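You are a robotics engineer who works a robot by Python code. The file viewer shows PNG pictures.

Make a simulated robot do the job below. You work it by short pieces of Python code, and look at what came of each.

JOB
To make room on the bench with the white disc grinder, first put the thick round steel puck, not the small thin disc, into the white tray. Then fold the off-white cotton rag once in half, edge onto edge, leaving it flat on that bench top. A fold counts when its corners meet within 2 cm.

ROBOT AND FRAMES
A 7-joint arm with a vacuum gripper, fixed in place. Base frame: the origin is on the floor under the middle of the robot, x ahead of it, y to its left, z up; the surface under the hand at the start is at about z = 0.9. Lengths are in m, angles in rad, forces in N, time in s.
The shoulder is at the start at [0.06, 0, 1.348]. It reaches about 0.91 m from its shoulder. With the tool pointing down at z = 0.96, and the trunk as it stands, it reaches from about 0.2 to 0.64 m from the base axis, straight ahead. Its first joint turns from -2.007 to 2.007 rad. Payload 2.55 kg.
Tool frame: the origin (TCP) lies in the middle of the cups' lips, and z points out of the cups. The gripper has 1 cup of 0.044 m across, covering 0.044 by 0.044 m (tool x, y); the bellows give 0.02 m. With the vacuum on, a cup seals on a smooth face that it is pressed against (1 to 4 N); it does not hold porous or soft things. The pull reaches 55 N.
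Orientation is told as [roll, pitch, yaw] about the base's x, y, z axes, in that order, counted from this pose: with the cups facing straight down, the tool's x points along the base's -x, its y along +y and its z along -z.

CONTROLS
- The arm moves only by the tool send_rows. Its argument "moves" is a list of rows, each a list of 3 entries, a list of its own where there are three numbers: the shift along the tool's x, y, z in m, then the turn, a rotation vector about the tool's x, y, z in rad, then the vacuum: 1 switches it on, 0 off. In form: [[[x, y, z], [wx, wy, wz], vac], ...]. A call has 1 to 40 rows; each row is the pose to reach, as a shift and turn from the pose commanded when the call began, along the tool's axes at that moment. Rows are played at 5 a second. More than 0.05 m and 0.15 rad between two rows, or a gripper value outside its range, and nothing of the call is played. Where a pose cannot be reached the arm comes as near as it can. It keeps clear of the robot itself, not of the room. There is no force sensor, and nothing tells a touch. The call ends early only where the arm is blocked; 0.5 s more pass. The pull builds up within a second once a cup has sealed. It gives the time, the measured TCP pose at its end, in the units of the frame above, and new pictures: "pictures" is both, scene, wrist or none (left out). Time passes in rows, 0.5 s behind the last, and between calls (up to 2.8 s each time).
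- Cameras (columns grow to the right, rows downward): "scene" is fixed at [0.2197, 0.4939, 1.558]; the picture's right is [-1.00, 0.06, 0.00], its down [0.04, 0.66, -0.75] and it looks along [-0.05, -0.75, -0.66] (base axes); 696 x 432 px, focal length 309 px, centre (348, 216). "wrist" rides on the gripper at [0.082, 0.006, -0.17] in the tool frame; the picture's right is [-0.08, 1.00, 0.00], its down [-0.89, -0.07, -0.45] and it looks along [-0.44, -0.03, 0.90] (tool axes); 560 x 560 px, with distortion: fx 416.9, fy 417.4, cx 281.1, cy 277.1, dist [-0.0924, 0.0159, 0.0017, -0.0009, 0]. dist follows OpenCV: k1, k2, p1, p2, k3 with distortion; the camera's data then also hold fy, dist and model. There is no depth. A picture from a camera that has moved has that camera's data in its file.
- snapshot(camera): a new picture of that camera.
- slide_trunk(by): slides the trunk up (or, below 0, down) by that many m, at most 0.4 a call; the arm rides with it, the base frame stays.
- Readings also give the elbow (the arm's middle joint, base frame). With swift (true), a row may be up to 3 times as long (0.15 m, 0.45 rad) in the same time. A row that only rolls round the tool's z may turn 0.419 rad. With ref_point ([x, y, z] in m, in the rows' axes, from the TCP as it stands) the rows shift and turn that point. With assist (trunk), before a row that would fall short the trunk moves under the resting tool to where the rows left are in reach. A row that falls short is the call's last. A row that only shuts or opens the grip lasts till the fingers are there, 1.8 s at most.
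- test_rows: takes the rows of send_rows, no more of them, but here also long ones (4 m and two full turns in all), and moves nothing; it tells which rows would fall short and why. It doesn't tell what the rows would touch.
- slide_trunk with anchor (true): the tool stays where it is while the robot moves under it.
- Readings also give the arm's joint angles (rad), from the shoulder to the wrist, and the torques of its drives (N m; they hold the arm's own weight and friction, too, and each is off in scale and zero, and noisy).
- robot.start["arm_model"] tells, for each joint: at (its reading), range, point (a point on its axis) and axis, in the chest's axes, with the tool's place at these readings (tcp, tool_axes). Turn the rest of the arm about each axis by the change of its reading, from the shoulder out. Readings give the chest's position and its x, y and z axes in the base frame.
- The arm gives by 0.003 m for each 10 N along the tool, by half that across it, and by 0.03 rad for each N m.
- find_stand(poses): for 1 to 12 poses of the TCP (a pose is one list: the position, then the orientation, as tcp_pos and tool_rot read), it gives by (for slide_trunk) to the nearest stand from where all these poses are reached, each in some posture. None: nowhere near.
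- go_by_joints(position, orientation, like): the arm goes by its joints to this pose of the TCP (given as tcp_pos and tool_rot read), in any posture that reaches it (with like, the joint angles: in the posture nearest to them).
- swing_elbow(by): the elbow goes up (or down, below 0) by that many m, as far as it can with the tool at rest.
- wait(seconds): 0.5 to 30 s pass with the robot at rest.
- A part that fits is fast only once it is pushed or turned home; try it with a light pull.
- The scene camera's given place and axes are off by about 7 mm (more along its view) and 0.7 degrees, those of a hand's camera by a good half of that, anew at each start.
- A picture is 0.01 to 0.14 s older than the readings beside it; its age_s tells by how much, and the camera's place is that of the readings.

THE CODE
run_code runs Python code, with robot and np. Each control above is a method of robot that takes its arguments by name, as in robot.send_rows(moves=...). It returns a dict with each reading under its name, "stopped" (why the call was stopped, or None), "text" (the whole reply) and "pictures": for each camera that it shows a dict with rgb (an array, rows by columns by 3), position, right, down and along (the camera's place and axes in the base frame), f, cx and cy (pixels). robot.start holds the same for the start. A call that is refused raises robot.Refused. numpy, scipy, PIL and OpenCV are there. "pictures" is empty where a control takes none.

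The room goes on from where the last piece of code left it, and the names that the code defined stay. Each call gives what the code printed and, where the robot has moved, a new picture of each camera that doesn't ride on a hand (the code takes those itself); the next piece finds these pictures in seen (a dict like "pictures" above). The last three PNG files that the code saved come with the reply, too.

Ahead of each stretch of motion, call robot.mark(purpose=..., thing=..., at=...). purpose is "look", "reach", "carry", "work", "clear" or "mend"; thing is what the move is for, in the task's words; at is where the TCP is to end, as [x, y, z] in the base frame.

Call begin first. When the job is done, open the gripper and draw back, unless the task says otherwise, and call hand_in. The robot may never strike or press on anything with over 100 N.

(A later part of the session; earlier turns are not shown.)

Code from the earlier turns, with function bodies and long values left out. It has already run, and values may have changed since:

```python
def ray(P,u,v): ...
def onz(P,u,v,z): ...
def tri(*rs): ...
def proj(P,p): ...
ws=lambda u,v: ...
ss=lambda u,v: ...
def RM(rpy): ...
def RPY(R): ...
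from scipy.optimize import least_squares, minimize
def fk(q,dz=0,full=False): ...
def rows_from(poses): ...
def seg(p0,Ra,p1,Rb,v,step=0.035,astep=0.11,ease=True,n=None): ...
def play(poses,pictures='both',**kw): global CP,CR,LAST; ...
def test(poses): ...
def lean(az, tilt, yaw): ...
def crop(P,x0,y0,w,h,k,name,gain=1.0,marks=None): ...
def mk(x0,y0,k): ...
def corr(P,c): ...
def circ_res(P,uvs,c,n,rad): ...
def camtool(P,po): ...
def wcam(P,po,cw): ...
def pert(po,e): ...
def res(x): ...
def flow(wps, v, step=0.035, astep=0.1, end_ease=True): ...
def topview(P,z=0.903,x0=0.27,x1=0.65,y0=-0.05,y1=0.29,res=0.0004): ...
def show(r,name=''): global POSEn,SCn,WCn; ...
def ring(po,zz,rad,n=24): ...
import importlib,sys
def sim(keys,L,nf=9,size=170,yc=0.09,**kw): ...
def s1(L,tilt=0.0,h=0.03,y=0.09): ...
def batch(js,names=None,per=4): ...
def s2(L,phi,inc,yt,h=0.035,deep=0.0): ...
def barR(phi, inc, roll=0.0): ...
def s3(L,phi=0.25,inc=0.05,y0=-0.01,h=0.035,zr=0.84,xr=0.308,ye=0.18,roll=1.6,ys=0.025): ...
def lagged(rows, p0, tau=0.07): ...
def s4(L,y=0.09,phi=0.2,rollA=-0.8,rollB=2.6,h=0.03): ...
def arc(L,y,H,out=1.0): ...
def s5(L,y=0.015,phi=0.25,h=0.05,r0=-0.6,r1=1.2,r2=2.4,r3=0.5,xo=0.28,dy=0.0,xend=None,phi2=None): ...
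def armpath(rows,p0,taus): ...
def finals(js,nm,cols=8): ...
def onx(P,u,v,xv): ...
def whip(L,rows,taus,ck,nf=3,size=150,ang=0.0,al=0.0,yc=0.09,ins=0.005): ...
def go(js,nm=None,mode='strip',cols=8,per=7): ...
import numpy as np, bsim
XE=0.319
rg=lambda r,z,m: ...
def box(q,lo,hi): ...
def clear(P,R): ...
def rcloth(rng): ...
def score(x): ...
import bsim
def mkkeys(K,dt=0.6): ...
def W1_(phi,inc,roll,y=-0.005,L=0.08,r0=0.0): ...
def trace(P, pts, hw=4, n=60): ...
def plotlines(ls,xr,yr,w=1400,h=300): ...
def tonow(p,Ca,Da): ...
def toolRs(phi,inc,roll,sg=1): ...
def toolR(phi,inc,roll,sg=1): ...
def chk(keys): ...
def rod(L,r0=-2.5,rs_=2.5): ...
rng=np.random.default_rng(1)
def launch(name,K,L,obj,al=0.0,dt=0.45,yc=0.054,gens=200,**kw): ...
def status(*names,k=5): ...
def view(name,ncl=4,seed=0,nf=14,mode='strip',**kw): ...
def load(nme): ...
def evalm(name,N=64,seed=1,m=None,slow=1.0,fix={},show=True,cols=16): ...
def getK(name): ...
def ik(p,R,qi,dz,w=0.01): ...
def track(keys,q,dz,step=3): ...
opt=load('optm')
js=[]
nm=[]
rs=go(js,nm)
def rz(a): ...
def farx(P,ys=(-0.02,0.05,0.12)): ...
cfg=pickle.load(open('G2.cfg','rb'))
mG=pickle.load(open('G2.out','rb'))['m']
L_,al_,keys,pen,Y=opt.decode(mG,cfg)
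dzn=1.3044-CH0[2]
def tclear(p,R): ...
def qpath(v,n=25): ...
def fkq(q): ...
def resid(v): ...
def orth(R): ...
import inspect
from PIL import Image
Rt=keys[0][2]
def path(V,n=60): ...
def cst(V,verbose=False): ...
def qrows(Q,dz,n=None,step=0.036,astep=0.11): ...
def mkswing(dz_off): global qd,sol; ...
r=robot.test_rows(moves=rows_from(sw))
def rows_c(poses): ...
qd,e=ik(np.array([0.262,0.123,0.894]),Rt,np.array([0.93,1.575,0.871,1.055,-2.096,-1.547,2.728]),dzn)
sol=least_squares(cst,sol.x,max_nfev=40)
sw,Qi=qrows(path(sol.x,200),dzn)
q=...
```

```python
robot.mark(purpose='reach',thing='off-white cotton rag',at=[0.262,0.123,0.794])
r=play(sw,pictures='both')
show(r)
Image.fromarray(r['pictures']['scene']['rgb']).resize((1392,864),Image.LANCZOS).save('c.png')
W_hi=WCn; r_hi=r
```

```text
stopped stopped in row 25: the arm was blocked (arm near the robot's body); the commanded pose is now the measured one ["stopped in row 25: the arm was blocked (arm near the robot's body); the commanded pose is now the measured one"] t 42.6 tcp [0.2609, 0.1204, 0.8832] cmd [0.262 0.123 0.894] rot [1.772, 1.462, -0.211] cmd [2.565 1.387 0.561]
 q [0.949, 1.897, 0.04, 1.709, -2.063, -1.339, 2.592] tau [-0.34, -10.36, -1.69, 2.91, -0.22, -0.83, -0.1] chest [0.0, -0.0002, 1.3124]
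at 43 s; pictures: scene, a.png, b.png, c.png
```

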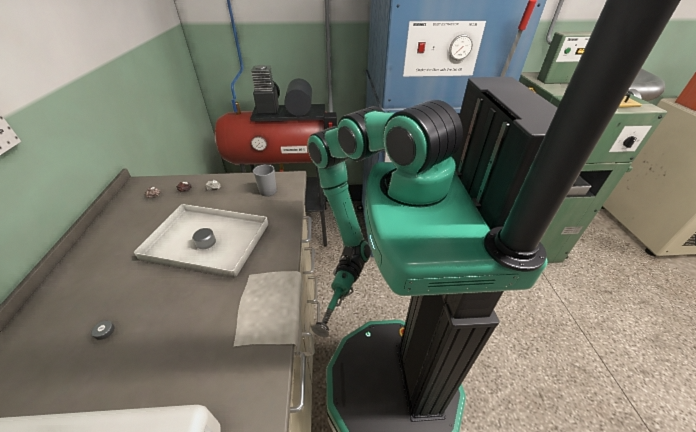

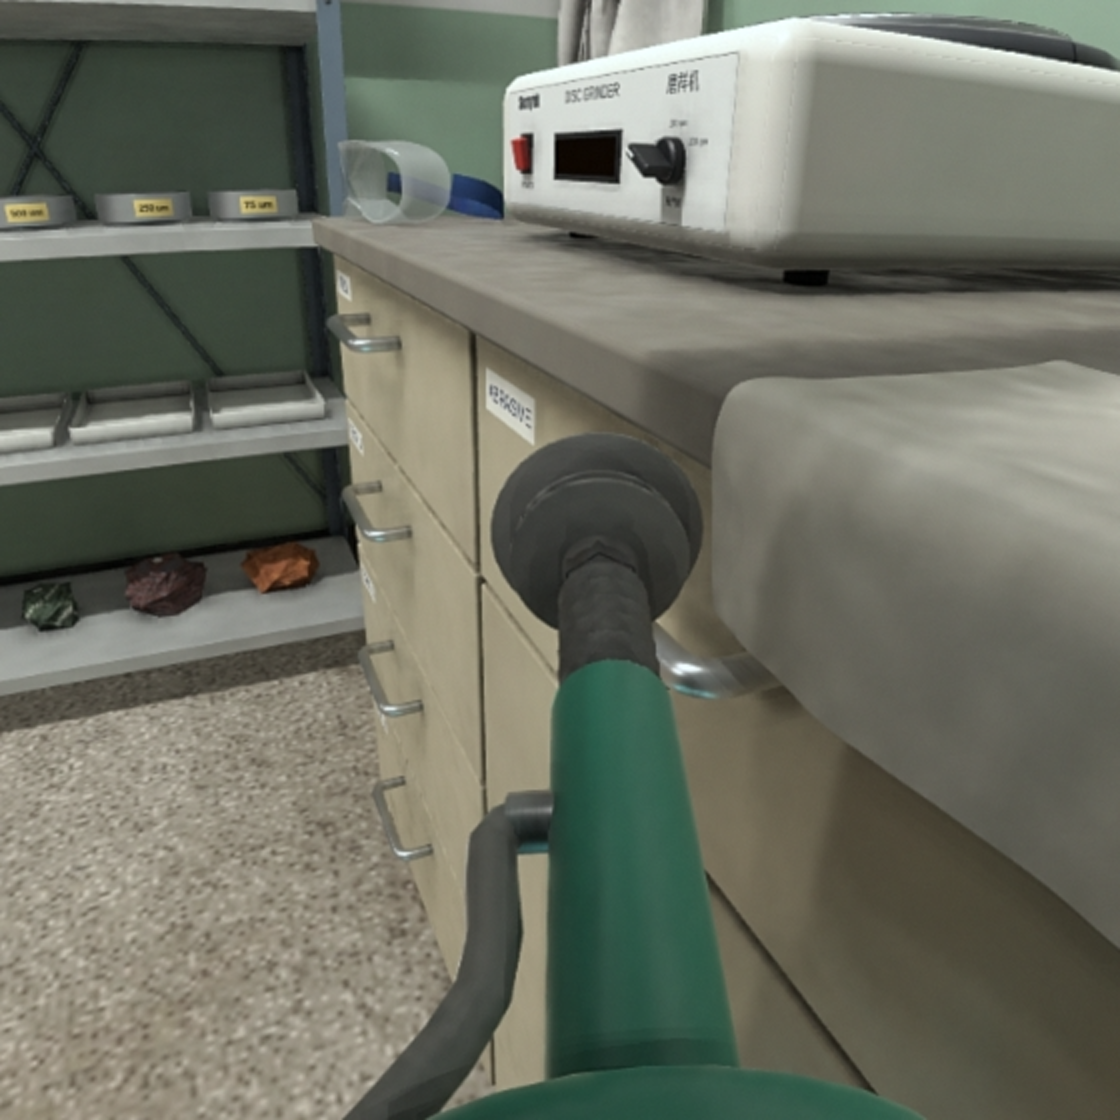

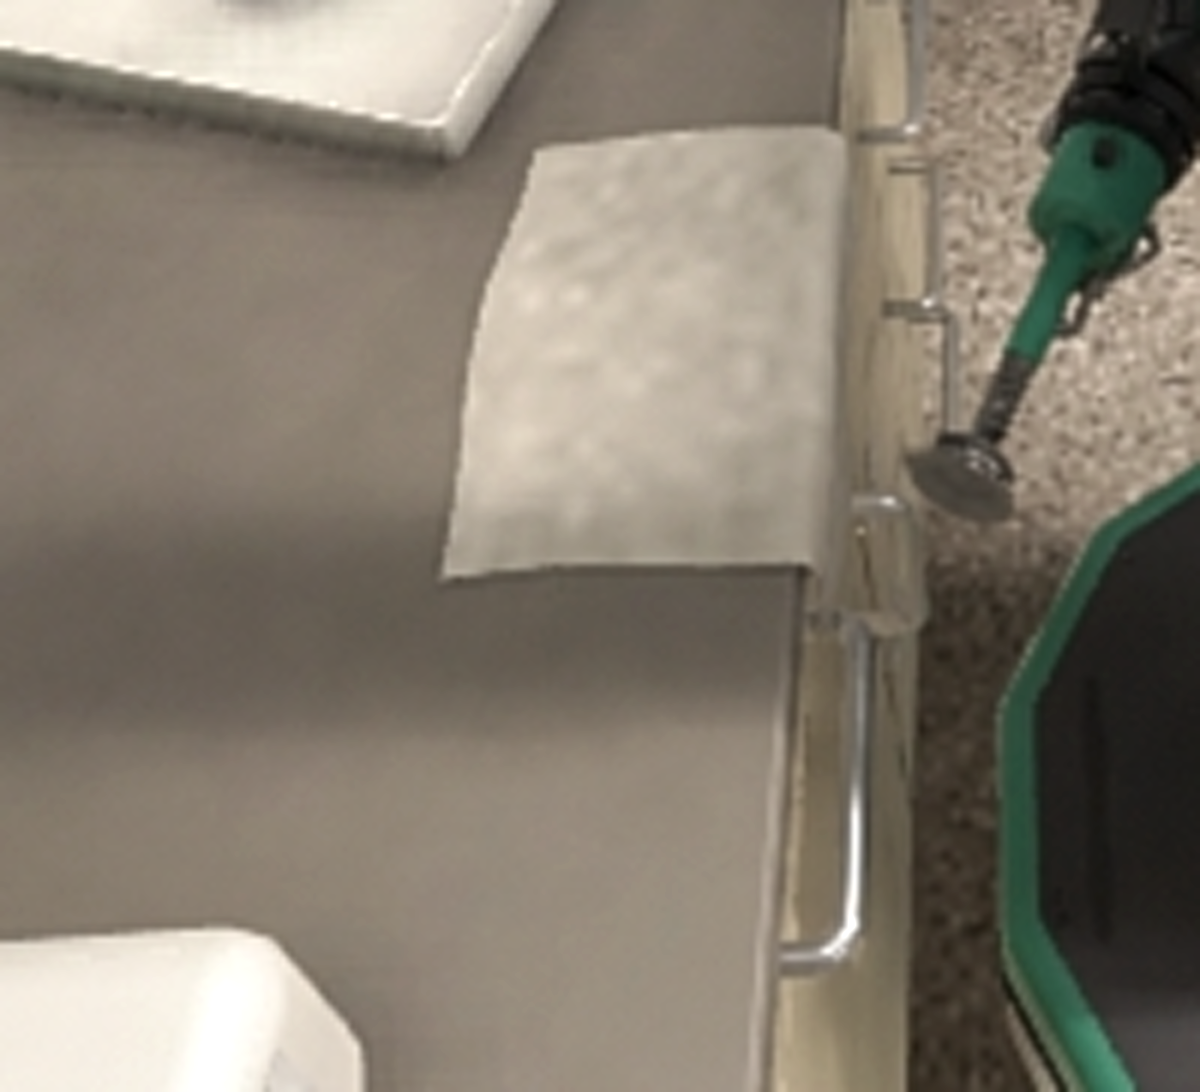

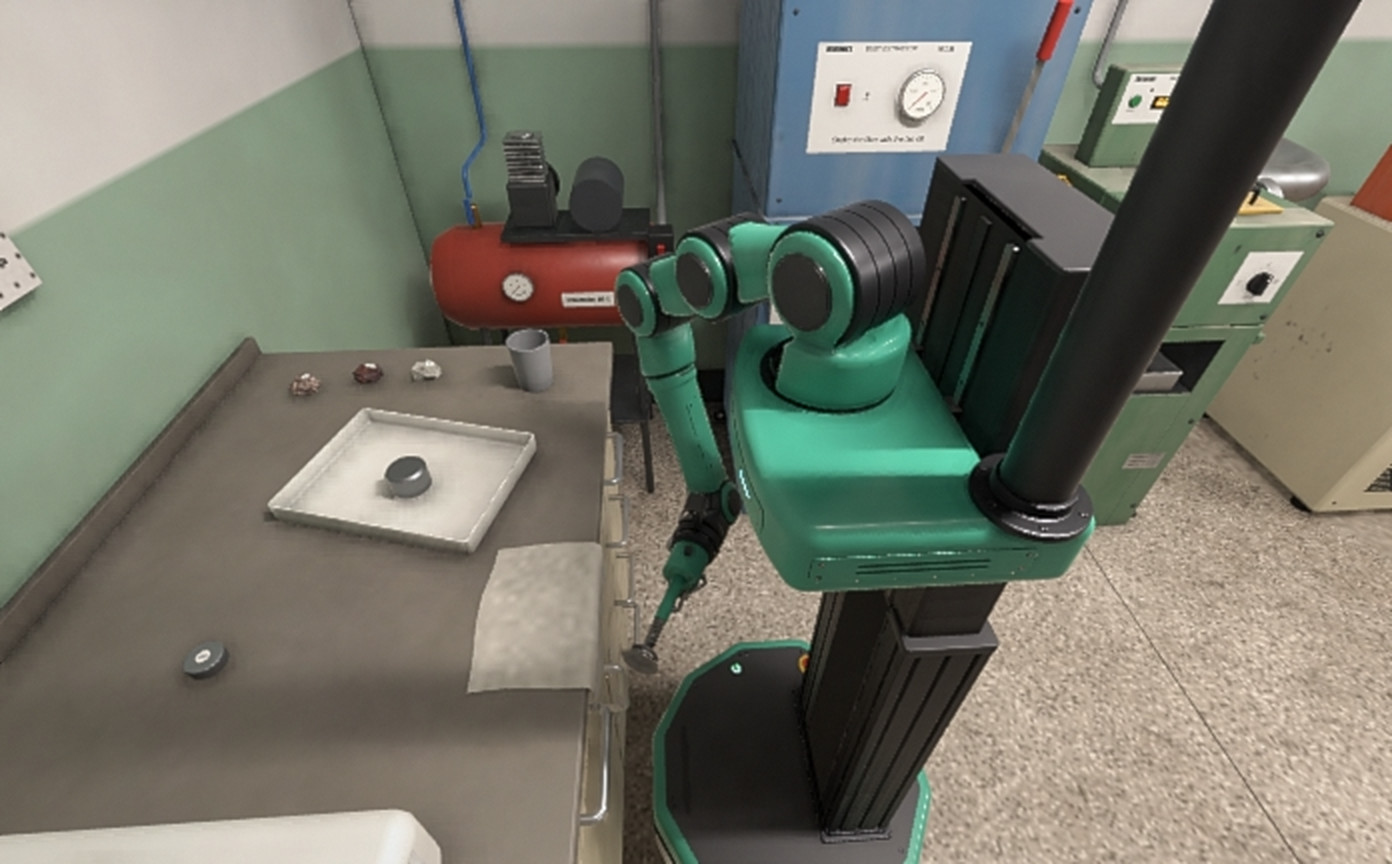

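```python
print(r['text'])
CP=np.array(r['tcp_pos']); CR=RM(r['tool_rot'])
mk_=[]
im=Image.fromarray(WCn['rgb']).resize((1680,1680),Image.LANCZOS)
from PIL import ImageDraw
d=ImageDraw.Draw(im)
def pl(pts,col):
    uv=[tuple(3*(np.array(proj(WCn,np.array(p)))+0.5)) for p in pts]; d.line(uv,fill=col,width=1)
ys=np.linspace(0.02,0.8,40)
pl([(0.319,y,0.9) for y in ys],(255,0,0)); pl([(0.319,y,0.865) for y in ys],(255,0,0)); pl([(0.336,y,0.82) for y in ys],(0,0,255))
pl([(0.336,0.138,0.82),(0.305,0.138,0.82),(0.305,0.264,0.82),(0.336,0.264,0.82)],(255,255,0))
pl([(0.311,y,0.837) for y in np.linspace(0.02,0.153,10)]+[(0.311,0.153,0.895),(0.319,0.153,0.902),(0.45,0.153,0.902)],(0,255,0))
im.crop((600,300,1680,1500)).save('a.png')
```

```text
t: 42.6
tcp_pos: [0.2609, 0.1204, 0.8832]
tool_rot: [1.772, 1.462, -0.211]
joint angles: [0.949, 1.897, 0.04, 1.709, -2.063, -1.339, 2.592]
joint torques: [-0.34, -10.36, -1.69, 2.91, -0.22, -0.83, -0.1]
elbow: [0.2262, -0.2307, 1.1715]
joints allow a turn about the tool's z of: [0.349, -5.585]
trunk travel left (down, up): [-0.863, 0.127]
chest position: [0.0, -0.0002, 1.3124]
chest axes: [[1.0, 0.0, -0.0001], [0.0, 1.0, 0.0], [0.0001, 0.0, 1.0]]
stopped in row 25: the arm was blocked (arm near the robot's body); the commanded pose is now the measured one
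at 43 s; pictures: a.png
```

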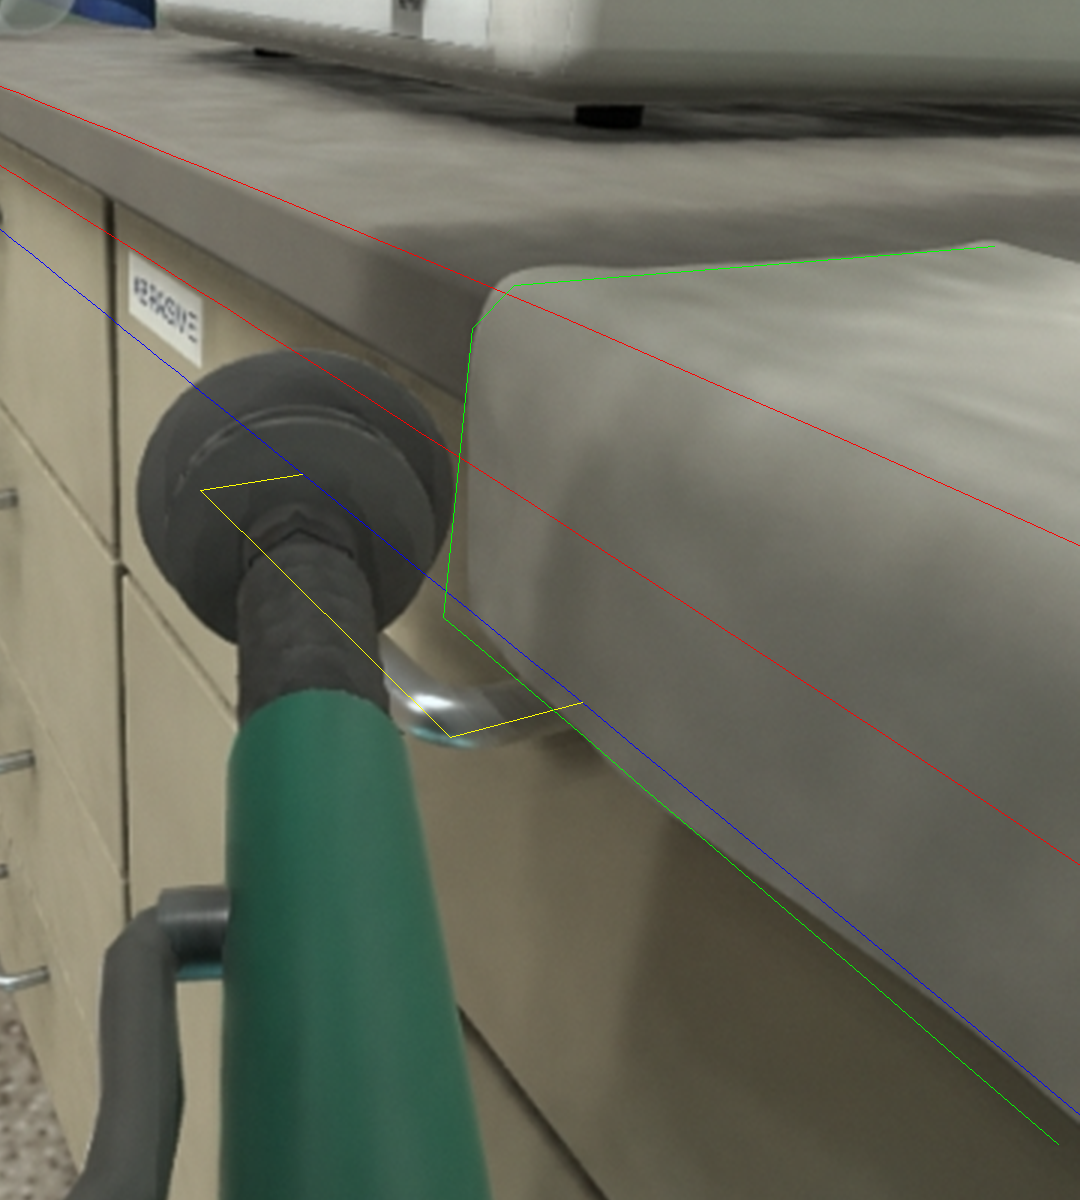

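```python
print(onx(WCn,(600+400)/3,(300+362)/3,0.319), onx(WCn,(600+110)/3,(300+198)/3,0.319))
for u,v in [(470,600),(600,757),(700,838),(900,972),(1070,1118)]:
    print([onx(WCn,(600+u)/3,(300+v)/3,x) for x in (0.308,0.314)])
for off in [0.08,0.1,0.12,0.14,0.16]:
  for dx in [0,-0.015,-0.03]:
    kk=[(p+[dx,0,off],R,0) for _,p,R in keys[4::2]]
    print(off,dx,robot.test_rows(moves=rows_c(kk))['text'][:170])
```

```text
[0.319 0.189 0.877] [0.319 0.379 0.877]
[array([0.308, 0.141, 0.847]), array([0.314, 0.149, 0.842])]
[array([0.308, 0.101, 0.839]), array([0.314, 0.107, 0.833])]
[array([0.308, 0.078, 0.84 ]), array([0.314, 0.083, 0.834])]
[array([0.308, 0.043, 0.844]), array([0.314, 0.046, 0.839])]
[array([0.308, 0.019, 0.844]), array([0.314, 0.021, 0.839])]
0.08 0 every row is in reach
0.08 -0.015 every row is in reach
0.08 -0.03 would fall short: row 3, 4 (row 3: the arm would meet the robot's body; short by 0.003 m and 0.175 rad; another posture of the arm reaches the last pose; with assist the 
0.1 0 every row is in reach
0.1 -0.015 every row is in reach
0.1 -0.03 every row is in reach
0.12 0 every row is in reach
0.12 -0.015 every row is in reach
0.12 -0.03 every row is in reach
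0.14 0 every row is in reach
0.14 -0.015 every row is in reach
0.14 -0.03 every row is in reach
0.16 0 every row is in reach
0.16 -0.015 every row is in reach
0.16 -0.03 every row is in reach
at 43 s; pictures: scene
```

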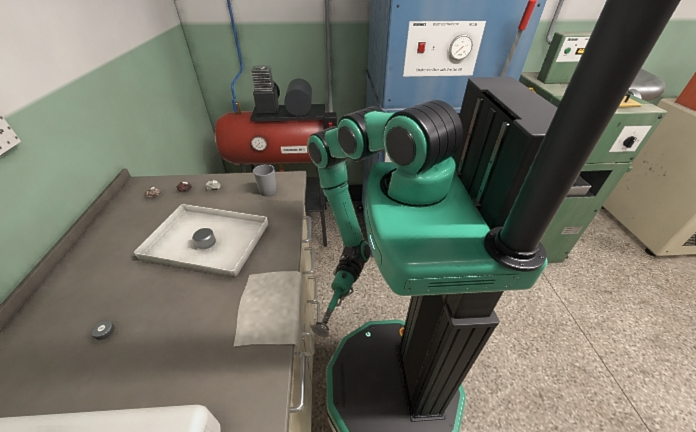

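```python
robot.mark(purpose='reach',thing='off-white cotton rag',at=[0.261,0.120,0.763])
r=robot.slide_trunk(by=-0.12); print(r['text'])
dzt=r['chest position'][2]-1.3124
CP=CP+[0,0,-0.12]
w=robot.snapshot(camera='wrist'); s=robot.snapshot(camera='scene')
r2=dict(r); r2['pictures']={**w['pictures'],**s['pictures']}; show(r2); W_lo=WCn; print(CP, w['text'])
```

```text
t: 44.6
tcp_pos: [0.2617, 0.1205, 0.7634]
tool_rot: [1.768, 1.462, -0.215]
joint angles: [0.949, 1.908, 0.026, 1.716, -2.063, -1.339, 2.592]
joint torques: [-0.3, -10.1, -2.17, 2.13, -0.37, -0.99, -0.01]
elbow: [0.2227, -0.2298, 1.0531]
trunk travel left (down, up): [-0.743, 0.247]
chest position: [0.0002, 0.0005, 1.193]
chest axes: [[1.0, 0.0, -0.0002], [0.0, 1.0, 0.0], [0.0002, 0.0, 1.0]]
[0.261 0.12  0.763] taken
at 45 s; pictures: scene, a.png, b.png
```

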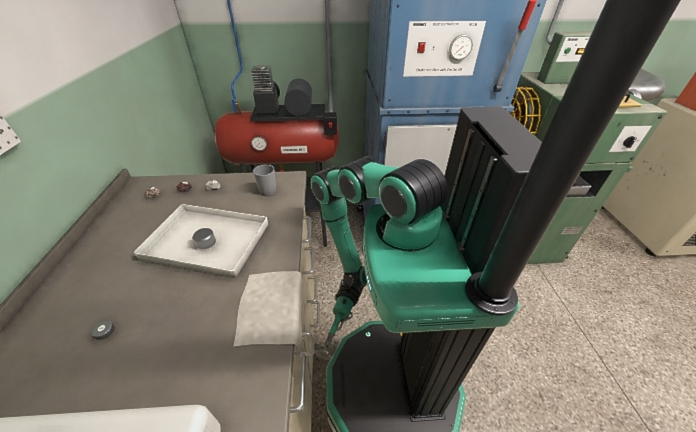

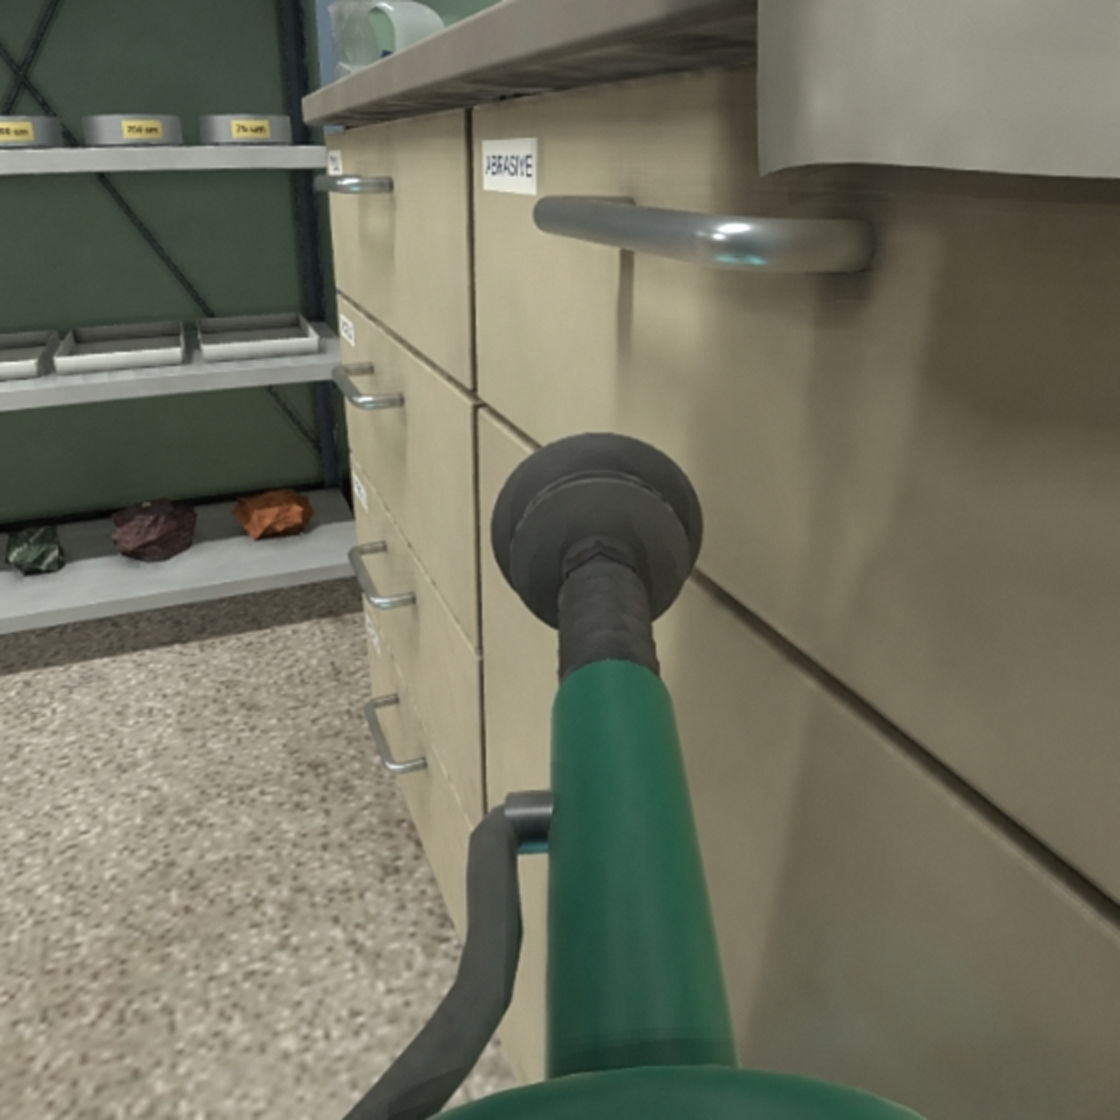

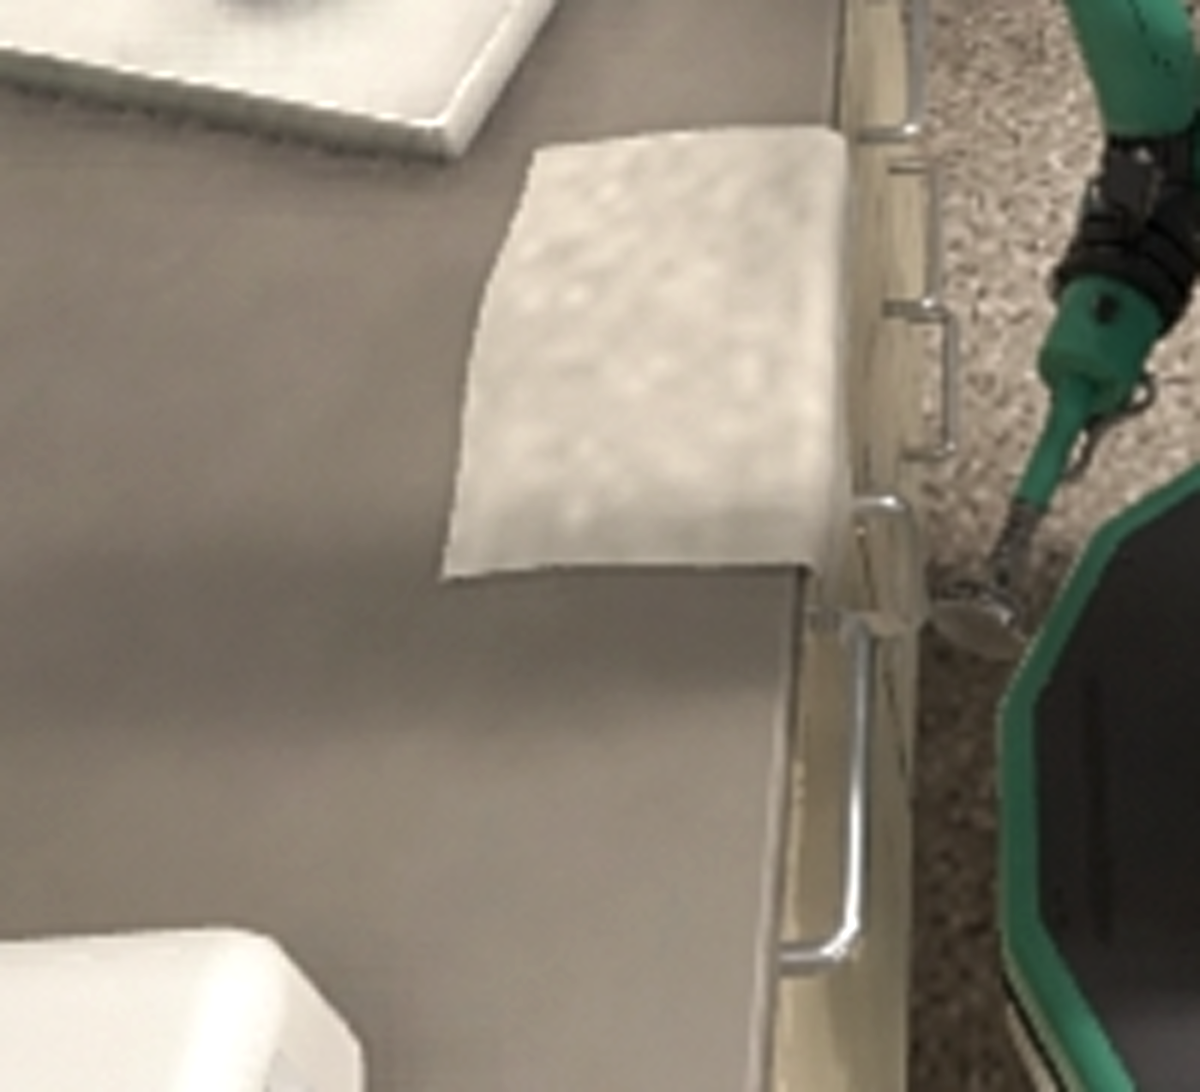

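```python
h=lambda u,v:((u+.5)/2-.5,(v+.5)/2-.5)
def T2(a,b): return tri(ray(W_hi,*h(*a)),ray(W_lo,*h(*b)))
print('gap cross',T2((481,579),(478,402)))
print('label BR',T2((534,445),(537,194)),'label TL',T2((485,367),(483,142)))
print('slab far end',T2((318,247),(306,124)),T2((312,222),(303,98)))
print('handle2 foot',T2((410,533),(403,400)))
crop(W_lo,330,0,230,150,5,'a.png',1.2); crop(W_hi,320,260,240,240,5,'b.png',1.4)
for u,v in [(762,176),(800,166),(850,164),(930,168),(1020,173),(1115,177)]:
    print([onx(W_lo,*h(u,v),x) for x in (0.308,0.314)])
print('slab lower edge',[onx(W_lo,*h(u,v),0.319) for u,v in [(700,15),(500,70),(400,98)]])
print('handle',[onx(W_lo,*h(u,v),x) for u,v,x in [(878,245,0.336),(850,219,0.334),(850,272,0.334),(700,240,0.302)]])
```

```text
gap cross (array([0.343, 0.445, 0.703]), [np.float64(0.0006), np.float64(0.0006)])
label BR (array([0.341, 0.352, 0.824]), [np.float64(0.0005), np.float64(0.0005)]) label TL (array([0.342, 0.429, 0.847]), [np.float64(0.0006), np.float64(0.0006)])
slab far end (array([0.324, 0.917, 0.874]), [np.float64(0.0008), np.float64(0.0008)]) (array([0.323, 0.927, 0.899]), [np.float64(0.0007), np.float64(0.0007)])
handle2 foot (array([0.343, 0.641, 0.655]), [np.float64(0.0006), np.float64(0.0006)])
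[array([0.308, 0.138, 0.835]), array([0.314, 0.146, 0.835])]
[array([0.308, 0.125, 0.837]), array([0.314, 0.133, 0.838])]
[array([0.308, 0.11 , 0.838]), array([0.314, 0.117, 0.838])]
[array([0.308, 0.09 , 0.838]), array([0.314, 0.096, 0.838])]
[array([0.308, 0.071, 0.838]), array([0.314, 0.076, 0.838])]
[array([0.308, 0.055, 0.838]), array([0.314, 0.059, 0.838])]
slab lower edge [array([0.319, 0.186, 0.874]), array([0.319, 0.337, 0.873]), array([0.319, 0.507, 0.873])]
handle [array([0.336, 0.129, 0.821]), array([0.334, 0.137, 0.827]), array([0.334, 0.135, 0.815]), array([0.302, 0.152, 0.82 ])]
at 45 s; pictures: a.png, b.png
```

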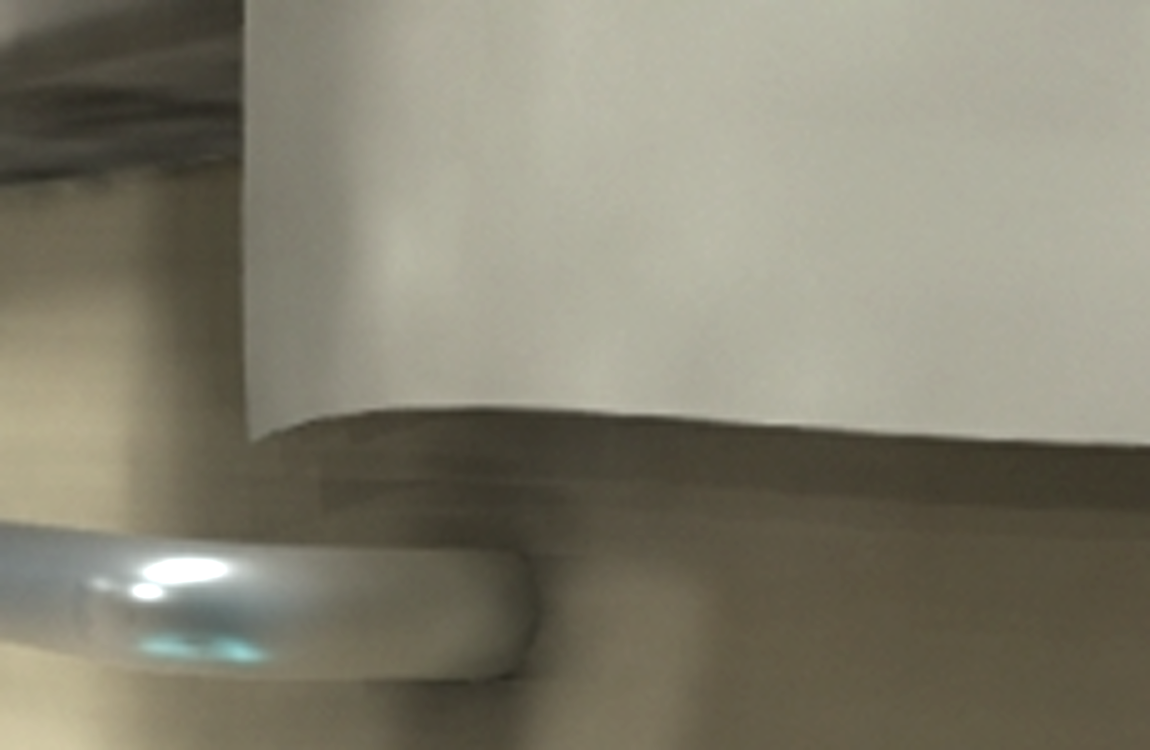

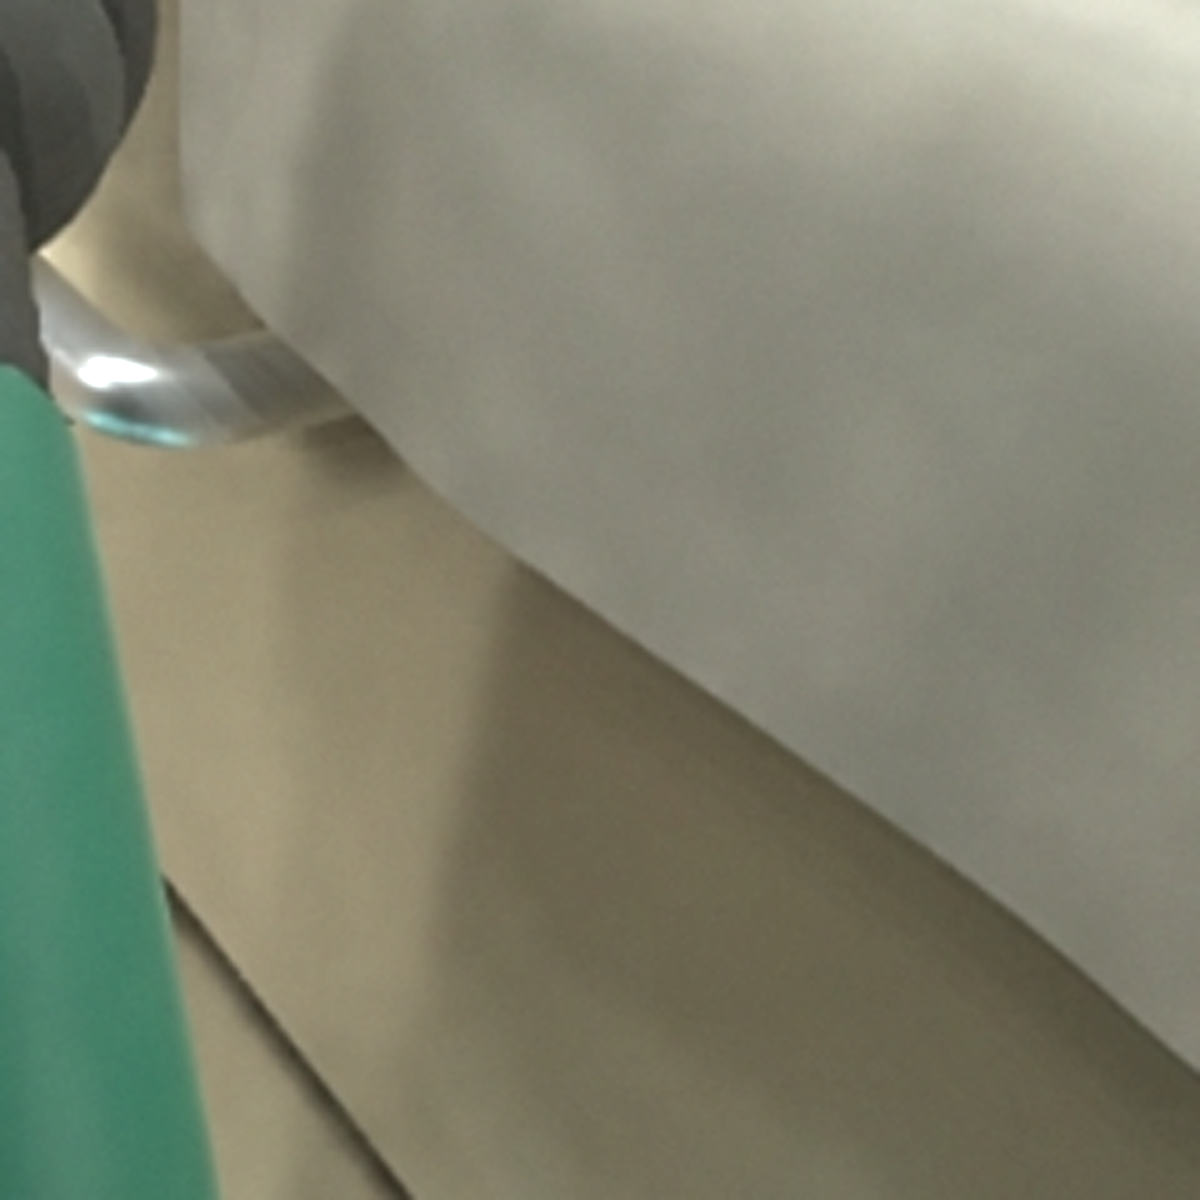

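```python
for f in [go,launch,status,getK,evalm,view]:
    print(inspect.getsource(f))
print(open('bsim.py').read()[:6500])
print({k:v for k,v in cfg.items() if k not in('C','scale','v0','m')}); print(mG[:2], mG[2:].reshape(-1,6))
import os; print(os.cpu_count())
```

```text
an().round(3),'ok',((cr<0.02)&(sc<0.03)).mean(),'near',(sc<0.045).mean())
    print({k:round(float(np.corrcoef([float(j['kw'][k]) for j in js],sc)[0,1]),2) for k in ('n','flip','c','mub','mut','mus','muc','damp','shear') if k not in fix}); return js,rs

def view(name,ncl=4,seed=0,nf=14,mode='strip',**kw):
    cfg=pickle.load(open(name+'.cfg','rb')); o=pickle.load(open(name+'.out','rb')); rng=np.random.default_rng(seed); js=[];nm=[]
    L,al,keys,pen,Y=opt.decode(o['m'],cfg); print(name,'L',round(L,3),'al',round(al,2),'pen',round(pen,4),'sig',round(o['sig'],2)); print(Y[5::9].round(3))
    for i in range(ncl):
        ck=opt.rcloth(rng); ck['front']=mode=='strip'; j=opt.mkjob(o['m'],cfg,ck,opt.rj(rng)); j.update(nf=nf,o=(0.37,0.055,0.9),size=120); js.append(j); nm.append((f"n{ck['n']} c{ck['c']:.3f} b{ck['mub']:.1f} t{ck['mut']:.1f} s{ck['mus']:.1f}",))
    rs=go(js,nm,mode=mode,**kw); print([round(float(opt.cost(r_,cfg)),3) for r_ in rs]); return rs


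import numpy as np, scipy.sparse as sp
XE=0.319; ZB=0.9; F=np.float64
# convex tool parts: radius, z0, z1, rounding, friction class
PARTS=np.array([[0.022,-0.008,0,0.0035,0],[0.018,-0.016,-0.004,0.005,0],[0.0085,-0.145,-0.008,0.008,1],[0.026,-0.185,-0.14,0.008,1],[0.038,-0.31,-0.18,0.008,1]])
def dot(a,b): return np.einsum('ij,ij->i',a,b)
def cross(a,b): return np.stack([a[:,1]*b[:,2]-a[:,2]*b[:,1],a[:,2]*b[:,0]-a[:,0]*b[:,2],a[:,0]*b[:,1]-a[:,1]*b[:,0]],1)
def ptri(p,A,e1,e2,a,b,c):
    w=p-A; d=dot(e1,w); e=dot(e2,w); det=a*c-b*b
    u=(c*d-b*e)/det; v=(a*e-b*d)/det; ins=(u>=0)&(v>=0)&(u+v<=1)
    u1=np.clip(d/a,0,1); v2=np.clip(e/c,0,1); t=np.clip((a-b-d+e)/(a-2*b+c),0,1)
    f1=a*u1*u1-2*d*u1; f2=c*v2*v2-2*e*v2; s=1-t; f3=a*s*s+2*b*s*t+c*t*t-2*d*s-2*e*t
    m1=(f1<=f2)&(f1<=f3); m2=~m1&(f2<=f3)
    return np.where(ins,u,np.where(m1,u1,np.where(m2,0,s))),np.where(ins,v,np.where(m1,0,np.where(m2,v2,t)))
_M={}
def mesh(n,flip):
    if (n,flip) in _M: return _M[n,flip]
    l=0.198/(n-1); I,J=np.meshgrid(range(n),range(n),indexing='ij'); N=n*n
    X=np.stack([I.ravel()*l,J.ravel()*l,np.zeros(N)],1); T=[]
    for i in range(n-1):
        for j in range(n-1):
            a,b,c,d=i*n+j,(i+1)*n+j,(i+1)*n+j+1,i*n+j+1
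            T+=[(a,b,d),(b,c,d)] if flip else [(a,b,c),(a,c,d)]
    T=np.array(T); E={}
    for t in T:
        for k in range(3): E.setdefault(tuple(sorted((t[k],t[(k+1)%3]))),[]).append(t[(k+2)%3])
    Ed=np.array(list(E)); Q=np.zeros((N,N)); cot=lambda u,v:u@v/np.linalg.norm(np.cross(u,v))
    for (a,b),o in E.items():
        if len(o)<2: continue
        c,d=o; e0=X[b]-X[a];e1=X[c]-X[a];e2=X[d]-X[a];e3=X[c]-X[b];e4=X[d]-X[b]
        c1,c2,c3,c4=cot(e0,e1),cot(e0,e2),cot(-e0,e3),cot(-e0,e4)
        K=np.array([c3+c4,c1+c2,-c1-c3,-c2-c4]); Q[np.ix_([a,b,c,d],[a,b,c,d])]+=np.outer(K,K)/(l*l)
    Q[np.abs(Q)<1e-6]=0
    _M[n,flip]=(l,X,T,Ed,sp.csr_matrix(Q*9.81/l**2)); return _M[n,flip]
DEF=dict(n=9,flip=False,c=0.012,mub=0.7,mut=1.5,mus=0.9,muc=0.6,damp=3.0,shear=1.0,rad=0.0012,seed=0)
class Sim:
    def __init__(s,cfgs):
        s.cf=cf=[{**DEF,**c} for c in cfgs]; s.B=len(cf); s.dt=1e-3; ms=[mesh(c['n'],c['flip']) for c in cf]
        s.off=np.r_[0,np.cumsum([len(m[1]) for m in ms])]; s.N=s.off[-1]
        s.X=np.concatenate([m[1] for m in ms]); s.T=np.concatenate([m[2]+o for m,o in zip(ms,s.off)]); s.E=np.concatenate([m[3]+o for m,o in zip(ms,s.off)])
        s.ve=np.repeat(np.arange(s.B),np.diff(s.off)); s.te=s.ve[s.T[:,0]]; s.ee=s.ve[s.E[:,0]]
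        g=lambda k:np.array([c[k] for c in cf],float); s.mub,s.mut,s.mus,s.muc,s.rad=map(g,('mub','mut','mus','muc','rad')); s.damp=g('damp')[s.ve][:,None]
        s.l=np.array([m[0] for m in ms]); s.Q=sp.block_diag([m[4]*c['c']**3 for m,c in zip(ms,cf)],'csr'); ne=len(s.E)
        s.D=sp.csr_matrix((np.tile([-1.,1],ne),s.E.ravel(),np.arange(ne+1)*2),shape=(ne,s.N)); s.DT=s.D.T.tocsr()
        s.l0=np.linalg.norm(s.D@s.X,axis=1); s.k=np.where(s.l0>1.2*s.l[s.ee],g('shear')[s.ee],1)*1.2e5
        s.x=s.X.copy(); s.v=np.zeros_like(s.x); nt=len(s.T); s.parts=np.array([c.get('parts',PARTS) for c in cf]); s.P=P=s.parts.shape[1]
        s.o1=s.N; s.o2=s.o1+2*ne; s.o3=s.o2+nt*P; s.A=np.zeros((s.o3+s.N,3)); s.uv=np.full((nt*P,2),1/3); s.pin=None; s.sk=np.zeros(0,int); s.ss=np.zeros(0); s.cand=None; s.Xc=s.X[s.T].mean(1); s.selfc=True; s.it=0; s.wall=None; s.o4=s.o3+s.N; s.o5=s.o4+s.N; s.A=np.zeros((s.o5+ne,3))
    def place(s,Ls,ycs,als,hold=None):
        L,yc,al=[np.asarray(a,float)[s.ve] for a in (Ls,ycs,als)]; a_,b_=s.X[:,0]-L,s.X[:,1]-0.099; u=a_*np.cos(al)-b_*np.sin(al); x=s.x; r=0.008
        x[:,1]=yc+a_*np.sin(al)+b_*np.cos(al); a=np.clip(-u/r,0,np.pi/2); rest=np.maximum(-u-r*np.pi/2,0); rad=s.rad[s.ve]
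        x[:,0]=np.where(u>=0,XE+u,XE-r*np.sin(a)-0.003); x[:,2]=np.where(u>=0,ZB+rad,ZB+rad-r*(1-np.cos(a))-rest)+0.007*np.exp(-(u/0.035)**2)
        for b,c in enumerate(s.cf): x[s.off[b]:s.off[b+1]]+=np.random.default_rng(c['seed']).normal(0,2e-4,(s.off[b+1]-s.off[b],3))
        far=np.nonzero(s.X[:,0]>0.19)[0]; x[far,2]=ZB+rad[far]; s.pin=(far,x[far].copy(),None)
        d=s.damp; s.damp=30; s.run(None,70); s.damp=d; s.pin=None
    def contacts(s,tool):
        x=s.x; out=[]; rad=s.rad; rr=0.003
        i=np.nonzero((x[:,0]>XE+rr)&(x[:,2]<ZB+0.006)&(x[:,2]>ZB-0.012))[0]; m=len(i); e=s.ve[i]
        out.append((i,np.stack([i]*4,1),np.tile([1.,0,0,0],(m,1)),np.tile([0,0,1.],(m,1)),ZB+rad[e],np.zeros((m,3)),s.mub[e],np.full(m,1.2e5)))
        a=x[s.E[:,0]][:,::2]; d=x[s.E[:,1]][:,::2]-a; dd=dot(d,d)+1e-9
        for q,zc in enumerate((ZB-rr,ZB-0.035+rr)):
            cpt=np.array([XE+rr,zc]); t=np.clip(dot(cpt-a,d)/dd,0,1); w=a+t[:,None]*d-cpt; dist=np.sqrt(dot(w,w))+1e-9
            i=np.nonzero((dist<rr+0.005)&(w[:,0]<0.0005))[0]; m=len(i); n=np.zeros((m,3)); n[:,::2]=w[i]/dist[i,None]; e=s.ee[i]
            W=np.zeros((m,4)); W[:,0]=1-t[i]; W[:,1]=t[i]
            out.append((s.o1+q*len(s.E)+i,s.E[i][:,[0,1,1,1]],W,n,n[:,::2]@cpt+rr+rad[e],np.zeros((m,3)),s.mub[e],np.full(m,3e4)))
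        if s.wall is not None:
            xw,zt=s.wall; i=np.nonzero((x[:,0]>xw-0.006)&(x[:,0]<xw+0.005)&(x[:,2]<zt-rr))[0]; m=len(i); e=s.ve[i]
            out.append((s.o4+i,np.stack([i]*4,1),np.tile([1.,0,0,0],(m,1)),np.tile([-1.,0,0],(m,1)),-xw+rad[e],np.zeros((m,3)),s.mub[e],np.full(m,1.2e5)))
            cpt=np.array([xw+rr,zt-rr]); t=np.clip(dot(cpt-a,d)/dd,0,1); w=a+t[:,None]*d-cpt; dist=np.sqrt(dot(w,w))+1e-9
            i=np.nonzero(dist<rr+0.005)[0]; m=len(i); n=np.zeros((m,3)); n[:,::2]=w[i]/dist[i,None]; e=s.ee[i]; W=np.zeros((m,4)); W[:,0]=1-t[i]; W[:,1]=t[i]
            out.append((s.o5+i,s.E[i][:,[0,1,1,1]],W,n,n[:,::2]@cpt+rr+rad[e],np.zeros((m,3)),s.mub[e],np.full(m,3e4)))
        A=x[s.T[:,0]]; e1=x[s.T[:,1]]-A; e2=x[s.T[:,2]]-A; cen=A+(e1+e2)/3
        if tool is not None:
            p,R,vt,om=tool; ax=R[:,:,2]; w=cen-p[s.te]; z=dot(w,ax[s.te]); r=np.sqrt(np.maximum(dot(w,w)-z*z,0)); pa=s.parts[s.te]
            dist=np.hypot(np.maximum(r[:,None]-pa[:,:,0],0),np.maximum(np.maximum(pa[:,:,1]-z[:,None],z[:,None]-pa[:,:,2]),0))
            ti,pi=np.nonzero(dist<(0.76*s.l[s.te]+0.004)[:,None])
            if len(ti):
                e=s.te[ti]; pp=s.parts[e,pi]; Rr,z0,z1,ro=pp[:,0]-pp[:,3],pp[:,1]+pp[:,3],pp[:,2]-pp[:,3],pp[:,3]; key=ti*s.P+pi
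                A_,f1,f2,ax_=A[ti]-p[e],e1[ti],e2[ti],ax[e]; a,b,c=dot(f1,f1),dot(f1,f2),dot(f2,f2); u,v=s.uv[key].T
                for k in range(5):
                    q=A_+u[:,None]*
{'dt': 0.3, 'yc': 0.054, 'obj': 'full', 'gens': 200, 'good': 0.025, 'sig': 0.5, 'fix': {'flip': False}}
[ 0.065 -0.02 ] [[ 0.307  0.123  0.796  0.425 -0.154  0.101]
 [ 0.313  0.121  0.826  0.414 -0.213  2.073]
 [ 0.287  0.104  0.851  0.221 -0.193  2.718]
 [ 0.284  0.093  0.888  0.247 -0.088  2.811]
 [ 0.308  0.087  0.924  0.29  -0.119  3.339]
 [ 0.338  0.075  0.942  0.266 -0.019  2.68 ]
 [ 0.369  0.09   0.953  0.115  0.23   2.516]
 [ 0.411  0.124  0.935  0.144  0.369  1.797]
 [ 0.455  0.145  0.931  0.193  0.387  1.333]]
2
at 45 s; pictures: none, as the robot has not moved
```

```python
cs=[dict(n=n,c=c,rad=0.0015,mub=0.7,flip=False) for n in (9,11,13) for c in (0.008,0.011,0.014,0.018,0.022)]
s_=bsim.Sim(cs); s_.place([0.065]*len(cs),[0.054]*len(cs),[0]*len(cs)); s_.run(None,200)
for b,c in enumerate(cs):
    x=s_.get(b); n=c['n']; print(n,c['c'],'hem mid',x[0,n//2,::2],'corners',x[0,0,::2],x[0,-1,::2],'zmax',x[...,2].max().round(4),'xmin',x[...,0].min().round(4),'far',x[-1,n//2,0].round(4))
# measured side outline at the left selvedge, by two views
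pts=[(487,305),(510,275),(560,267),(700,261),(900,250),(990,240),(470,350),(468,450),(470,600)]
print(np.array([ (lambda o,d:o+d*(0.150-o[1])/d[1])(*ray(W_hi,(600+u)/3,(300+v)/3)) for u,v in pts]))
```

```text
9 0.008 hem mid [0.309 0.841] corners [0.308 0.841] [0.311 0.84 ] zmax 0.9078 xmin 0.3085 far 0.4516
9 0.011 hem mid [0.308 0.841] corners [0.308 0.841] [0.31 0.84] zmax 0.9078 xmin 0.3079 far 0.4516
9 0.014 hem mid [0.308 0.841] corners [0.307 0.841] [0.31 0.84] zmax 0.9077 xmin 0.3068 far 0.4517
9 0.018 hem mid [0.306 0.841] corners [0.305 0.842] [0.309 0.84 ] zmax 0.9077 xmin 0.3045 far 0.4517
9 0.022 hem mid [0.303 0.841] corners [0.301 0.842] [0.308 0.84 ] zmax 0.9078 xmin 0.3013 far 0.4518
11 0.008 hem mid [0.315 0.838] corners [0.314 0.838] [0.316 0.837] zmax 0.9068 xmin 0.3142 far 0.4519
11 0.011 hem mid [0.314 0.838] corners [0.314 0.838] [0.315 0.837] zmax 0.9068 xmin 0.3136 far 0.4519
11 0.014 hem mid [0.313 0.838] corners [0.312 0.838] [0.315 0.837] zmax 0.9068 xmin 0.3124 far 0.452
11 0.018 hem mid [0.31  0.839] corners [0.31  0.839] [0.314 0.837] zmax 0.9068 xmin 0.3096 far 0.452
11 0.022 hem mid [0.307 0.839] corners [0.306 0.84 ] [0.312 0.837] zmax 0.9072 xmin 0.3055 far 0.4521
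13 0.008 hem mid [0.315 0.835] corners [0.315 0.835] [0.317 0.834] zmax 0.9015 xmin 0.3145 far 0.452
13 0.011 hem mid [0.314 0.835] corners [0.314 0.835] [0.316 0.834] zmax 0.9015 xmin 0.3139 far 0.452
13 0.014 hem mid [0.313 0.835] corners [0.313 0.835] [0.316 0.834] zmax 0.9017 xmin 0.3127 far 0.452
13 0.018 hem mid [0.311 0.835] corners [0.31  0.836] [0.315 0.834] zmax 0.9025 xmin 0.3098 far 0.452
13 0.022 hem mid [0.307 0.836] corners [0.305 0.837] [0.312 0.834] zmax 0.9032 xmin 0.3055 far 0.4521
[[0.312 0.15  0.9  ]
 [0.316 0.15  0.905]
 [0.326 0.15  0.905]
 [0.359 0.15  0.904]
 [0.415 0.15  0.903]
 [0.444 0.15  0.904]
 [0.309 0.15  0.892]
 [0.311 0.15  0.873]
 [0.315 0.15  0.841]]
at 45 s; pictures: none, as the robot has not moved
```

```python
s=open('bsim.py').read(); s=s.replace('ZB-0.035','ZB-0.026'); open('bsim.py','w').write(s)
s=open('plan.py').read()
s=s.replace('[XE,-1,0.865]','[XE-0.001,-1,0.872]').replace('[0.335,-1,0]','[0.337,-1,0]').replace('[0.298,0.137,0.814]','[0.298,0.135,0.813]').replace('zs=1.248','zs=1.20')
s=s.replace('[11,11,11,12,13,13]','[11,11,11,11,12,13]').replace('rng.uniform(0.013,0.02)','rng.uniform(0.011,0.019)')
open('plan.py','w').write(s)
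import importlib, plan
importlib.reload(bsim); importlib.reload(plan); importlib.reload(opt)
rng=np.random.default_rng(5); js=[]; nm=[]
for i in range(4):
    ck=opt.rcloth(rng); ck.update(flip=False,n=11,front=True); j=opt.mkjob(mG,cfg,ck,opt.rj(rng)*0); j['keys']=[(t*1.8,p,R) for t,p,R in j['keys']]; j.update(nf=14,o=(0.37,0.055,0.9),size=130); js.append(j); nm.append((f"c{ck['c']:.3f} b{ck['mub']:.1f} t{ck['mut']:.1f} s{ck['mus']:.1f}",))
rs=go(js,nm,mode='strip',per=4); print([r_['gaps'] for r_ in rs])
```

```text
Traceback (most recent call last):
  File "code82", line 7, in <module>
    importlib.reload(bsim); importlib.reload(plan); importlib.reload(opt)
    ~~~~~~~~~~~~~~~~^^^^^^
ImportError: module bsim not in sys.modules
at 45 s; pictures: none, as the robot has not moved
```

```python
for m_ in ('bsim','plan','opt'): sys.modules.pop(m_,None)
if '.' not in sys.path: sys.path.insert(0,'.')
import bsim, plan, opt
rng=np.random.default_rng(5); js=[]; nm=[]
for i in range(4):
    ck=opt.rcloth(rng); ck.update(flip=False,n=11,front=True); j=opt.mkjob(mG,cfg,ck,opt.rj(rng)*0); j['keys']=[(t*1.8,p,R) for t,p,R in j['keys']]; j.update(nf=14,o=(0.37,0.055,0.9),size=130); js.append(j); nm.append((f"c{ck['c']:.3f} b{ck['mub']:.1f} t{ck['mut']:.1f} s{ck['mus']:.1f}",))
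rs=go(js,nm,mode='strip',per=4); print([r_['gaps'] for r_ in rs])
```

```text
s 7
[array([[-0. ,  0.5, -0.3],
       [-0. ,  0.4,  0.2],
       [-0. ,  0.4,  0.2]]), array([[-4. ,  0.2,  0.2],
       [-4. ,  0.2,  0.3],
       [-4. ,  0.2,  0.3]]), array([[-1.6,  2.3, -0. ],
       [ 0.2,  1.1,  0.3],
       [-2.2, -0.5,  0.3]]), array([[-8. ,  0.3, -0. ],
       [-7.9,  0.2,  0.6],
       [-5.9, -5.4,  0.6]])]
at 45 s; pictures: a.png
```

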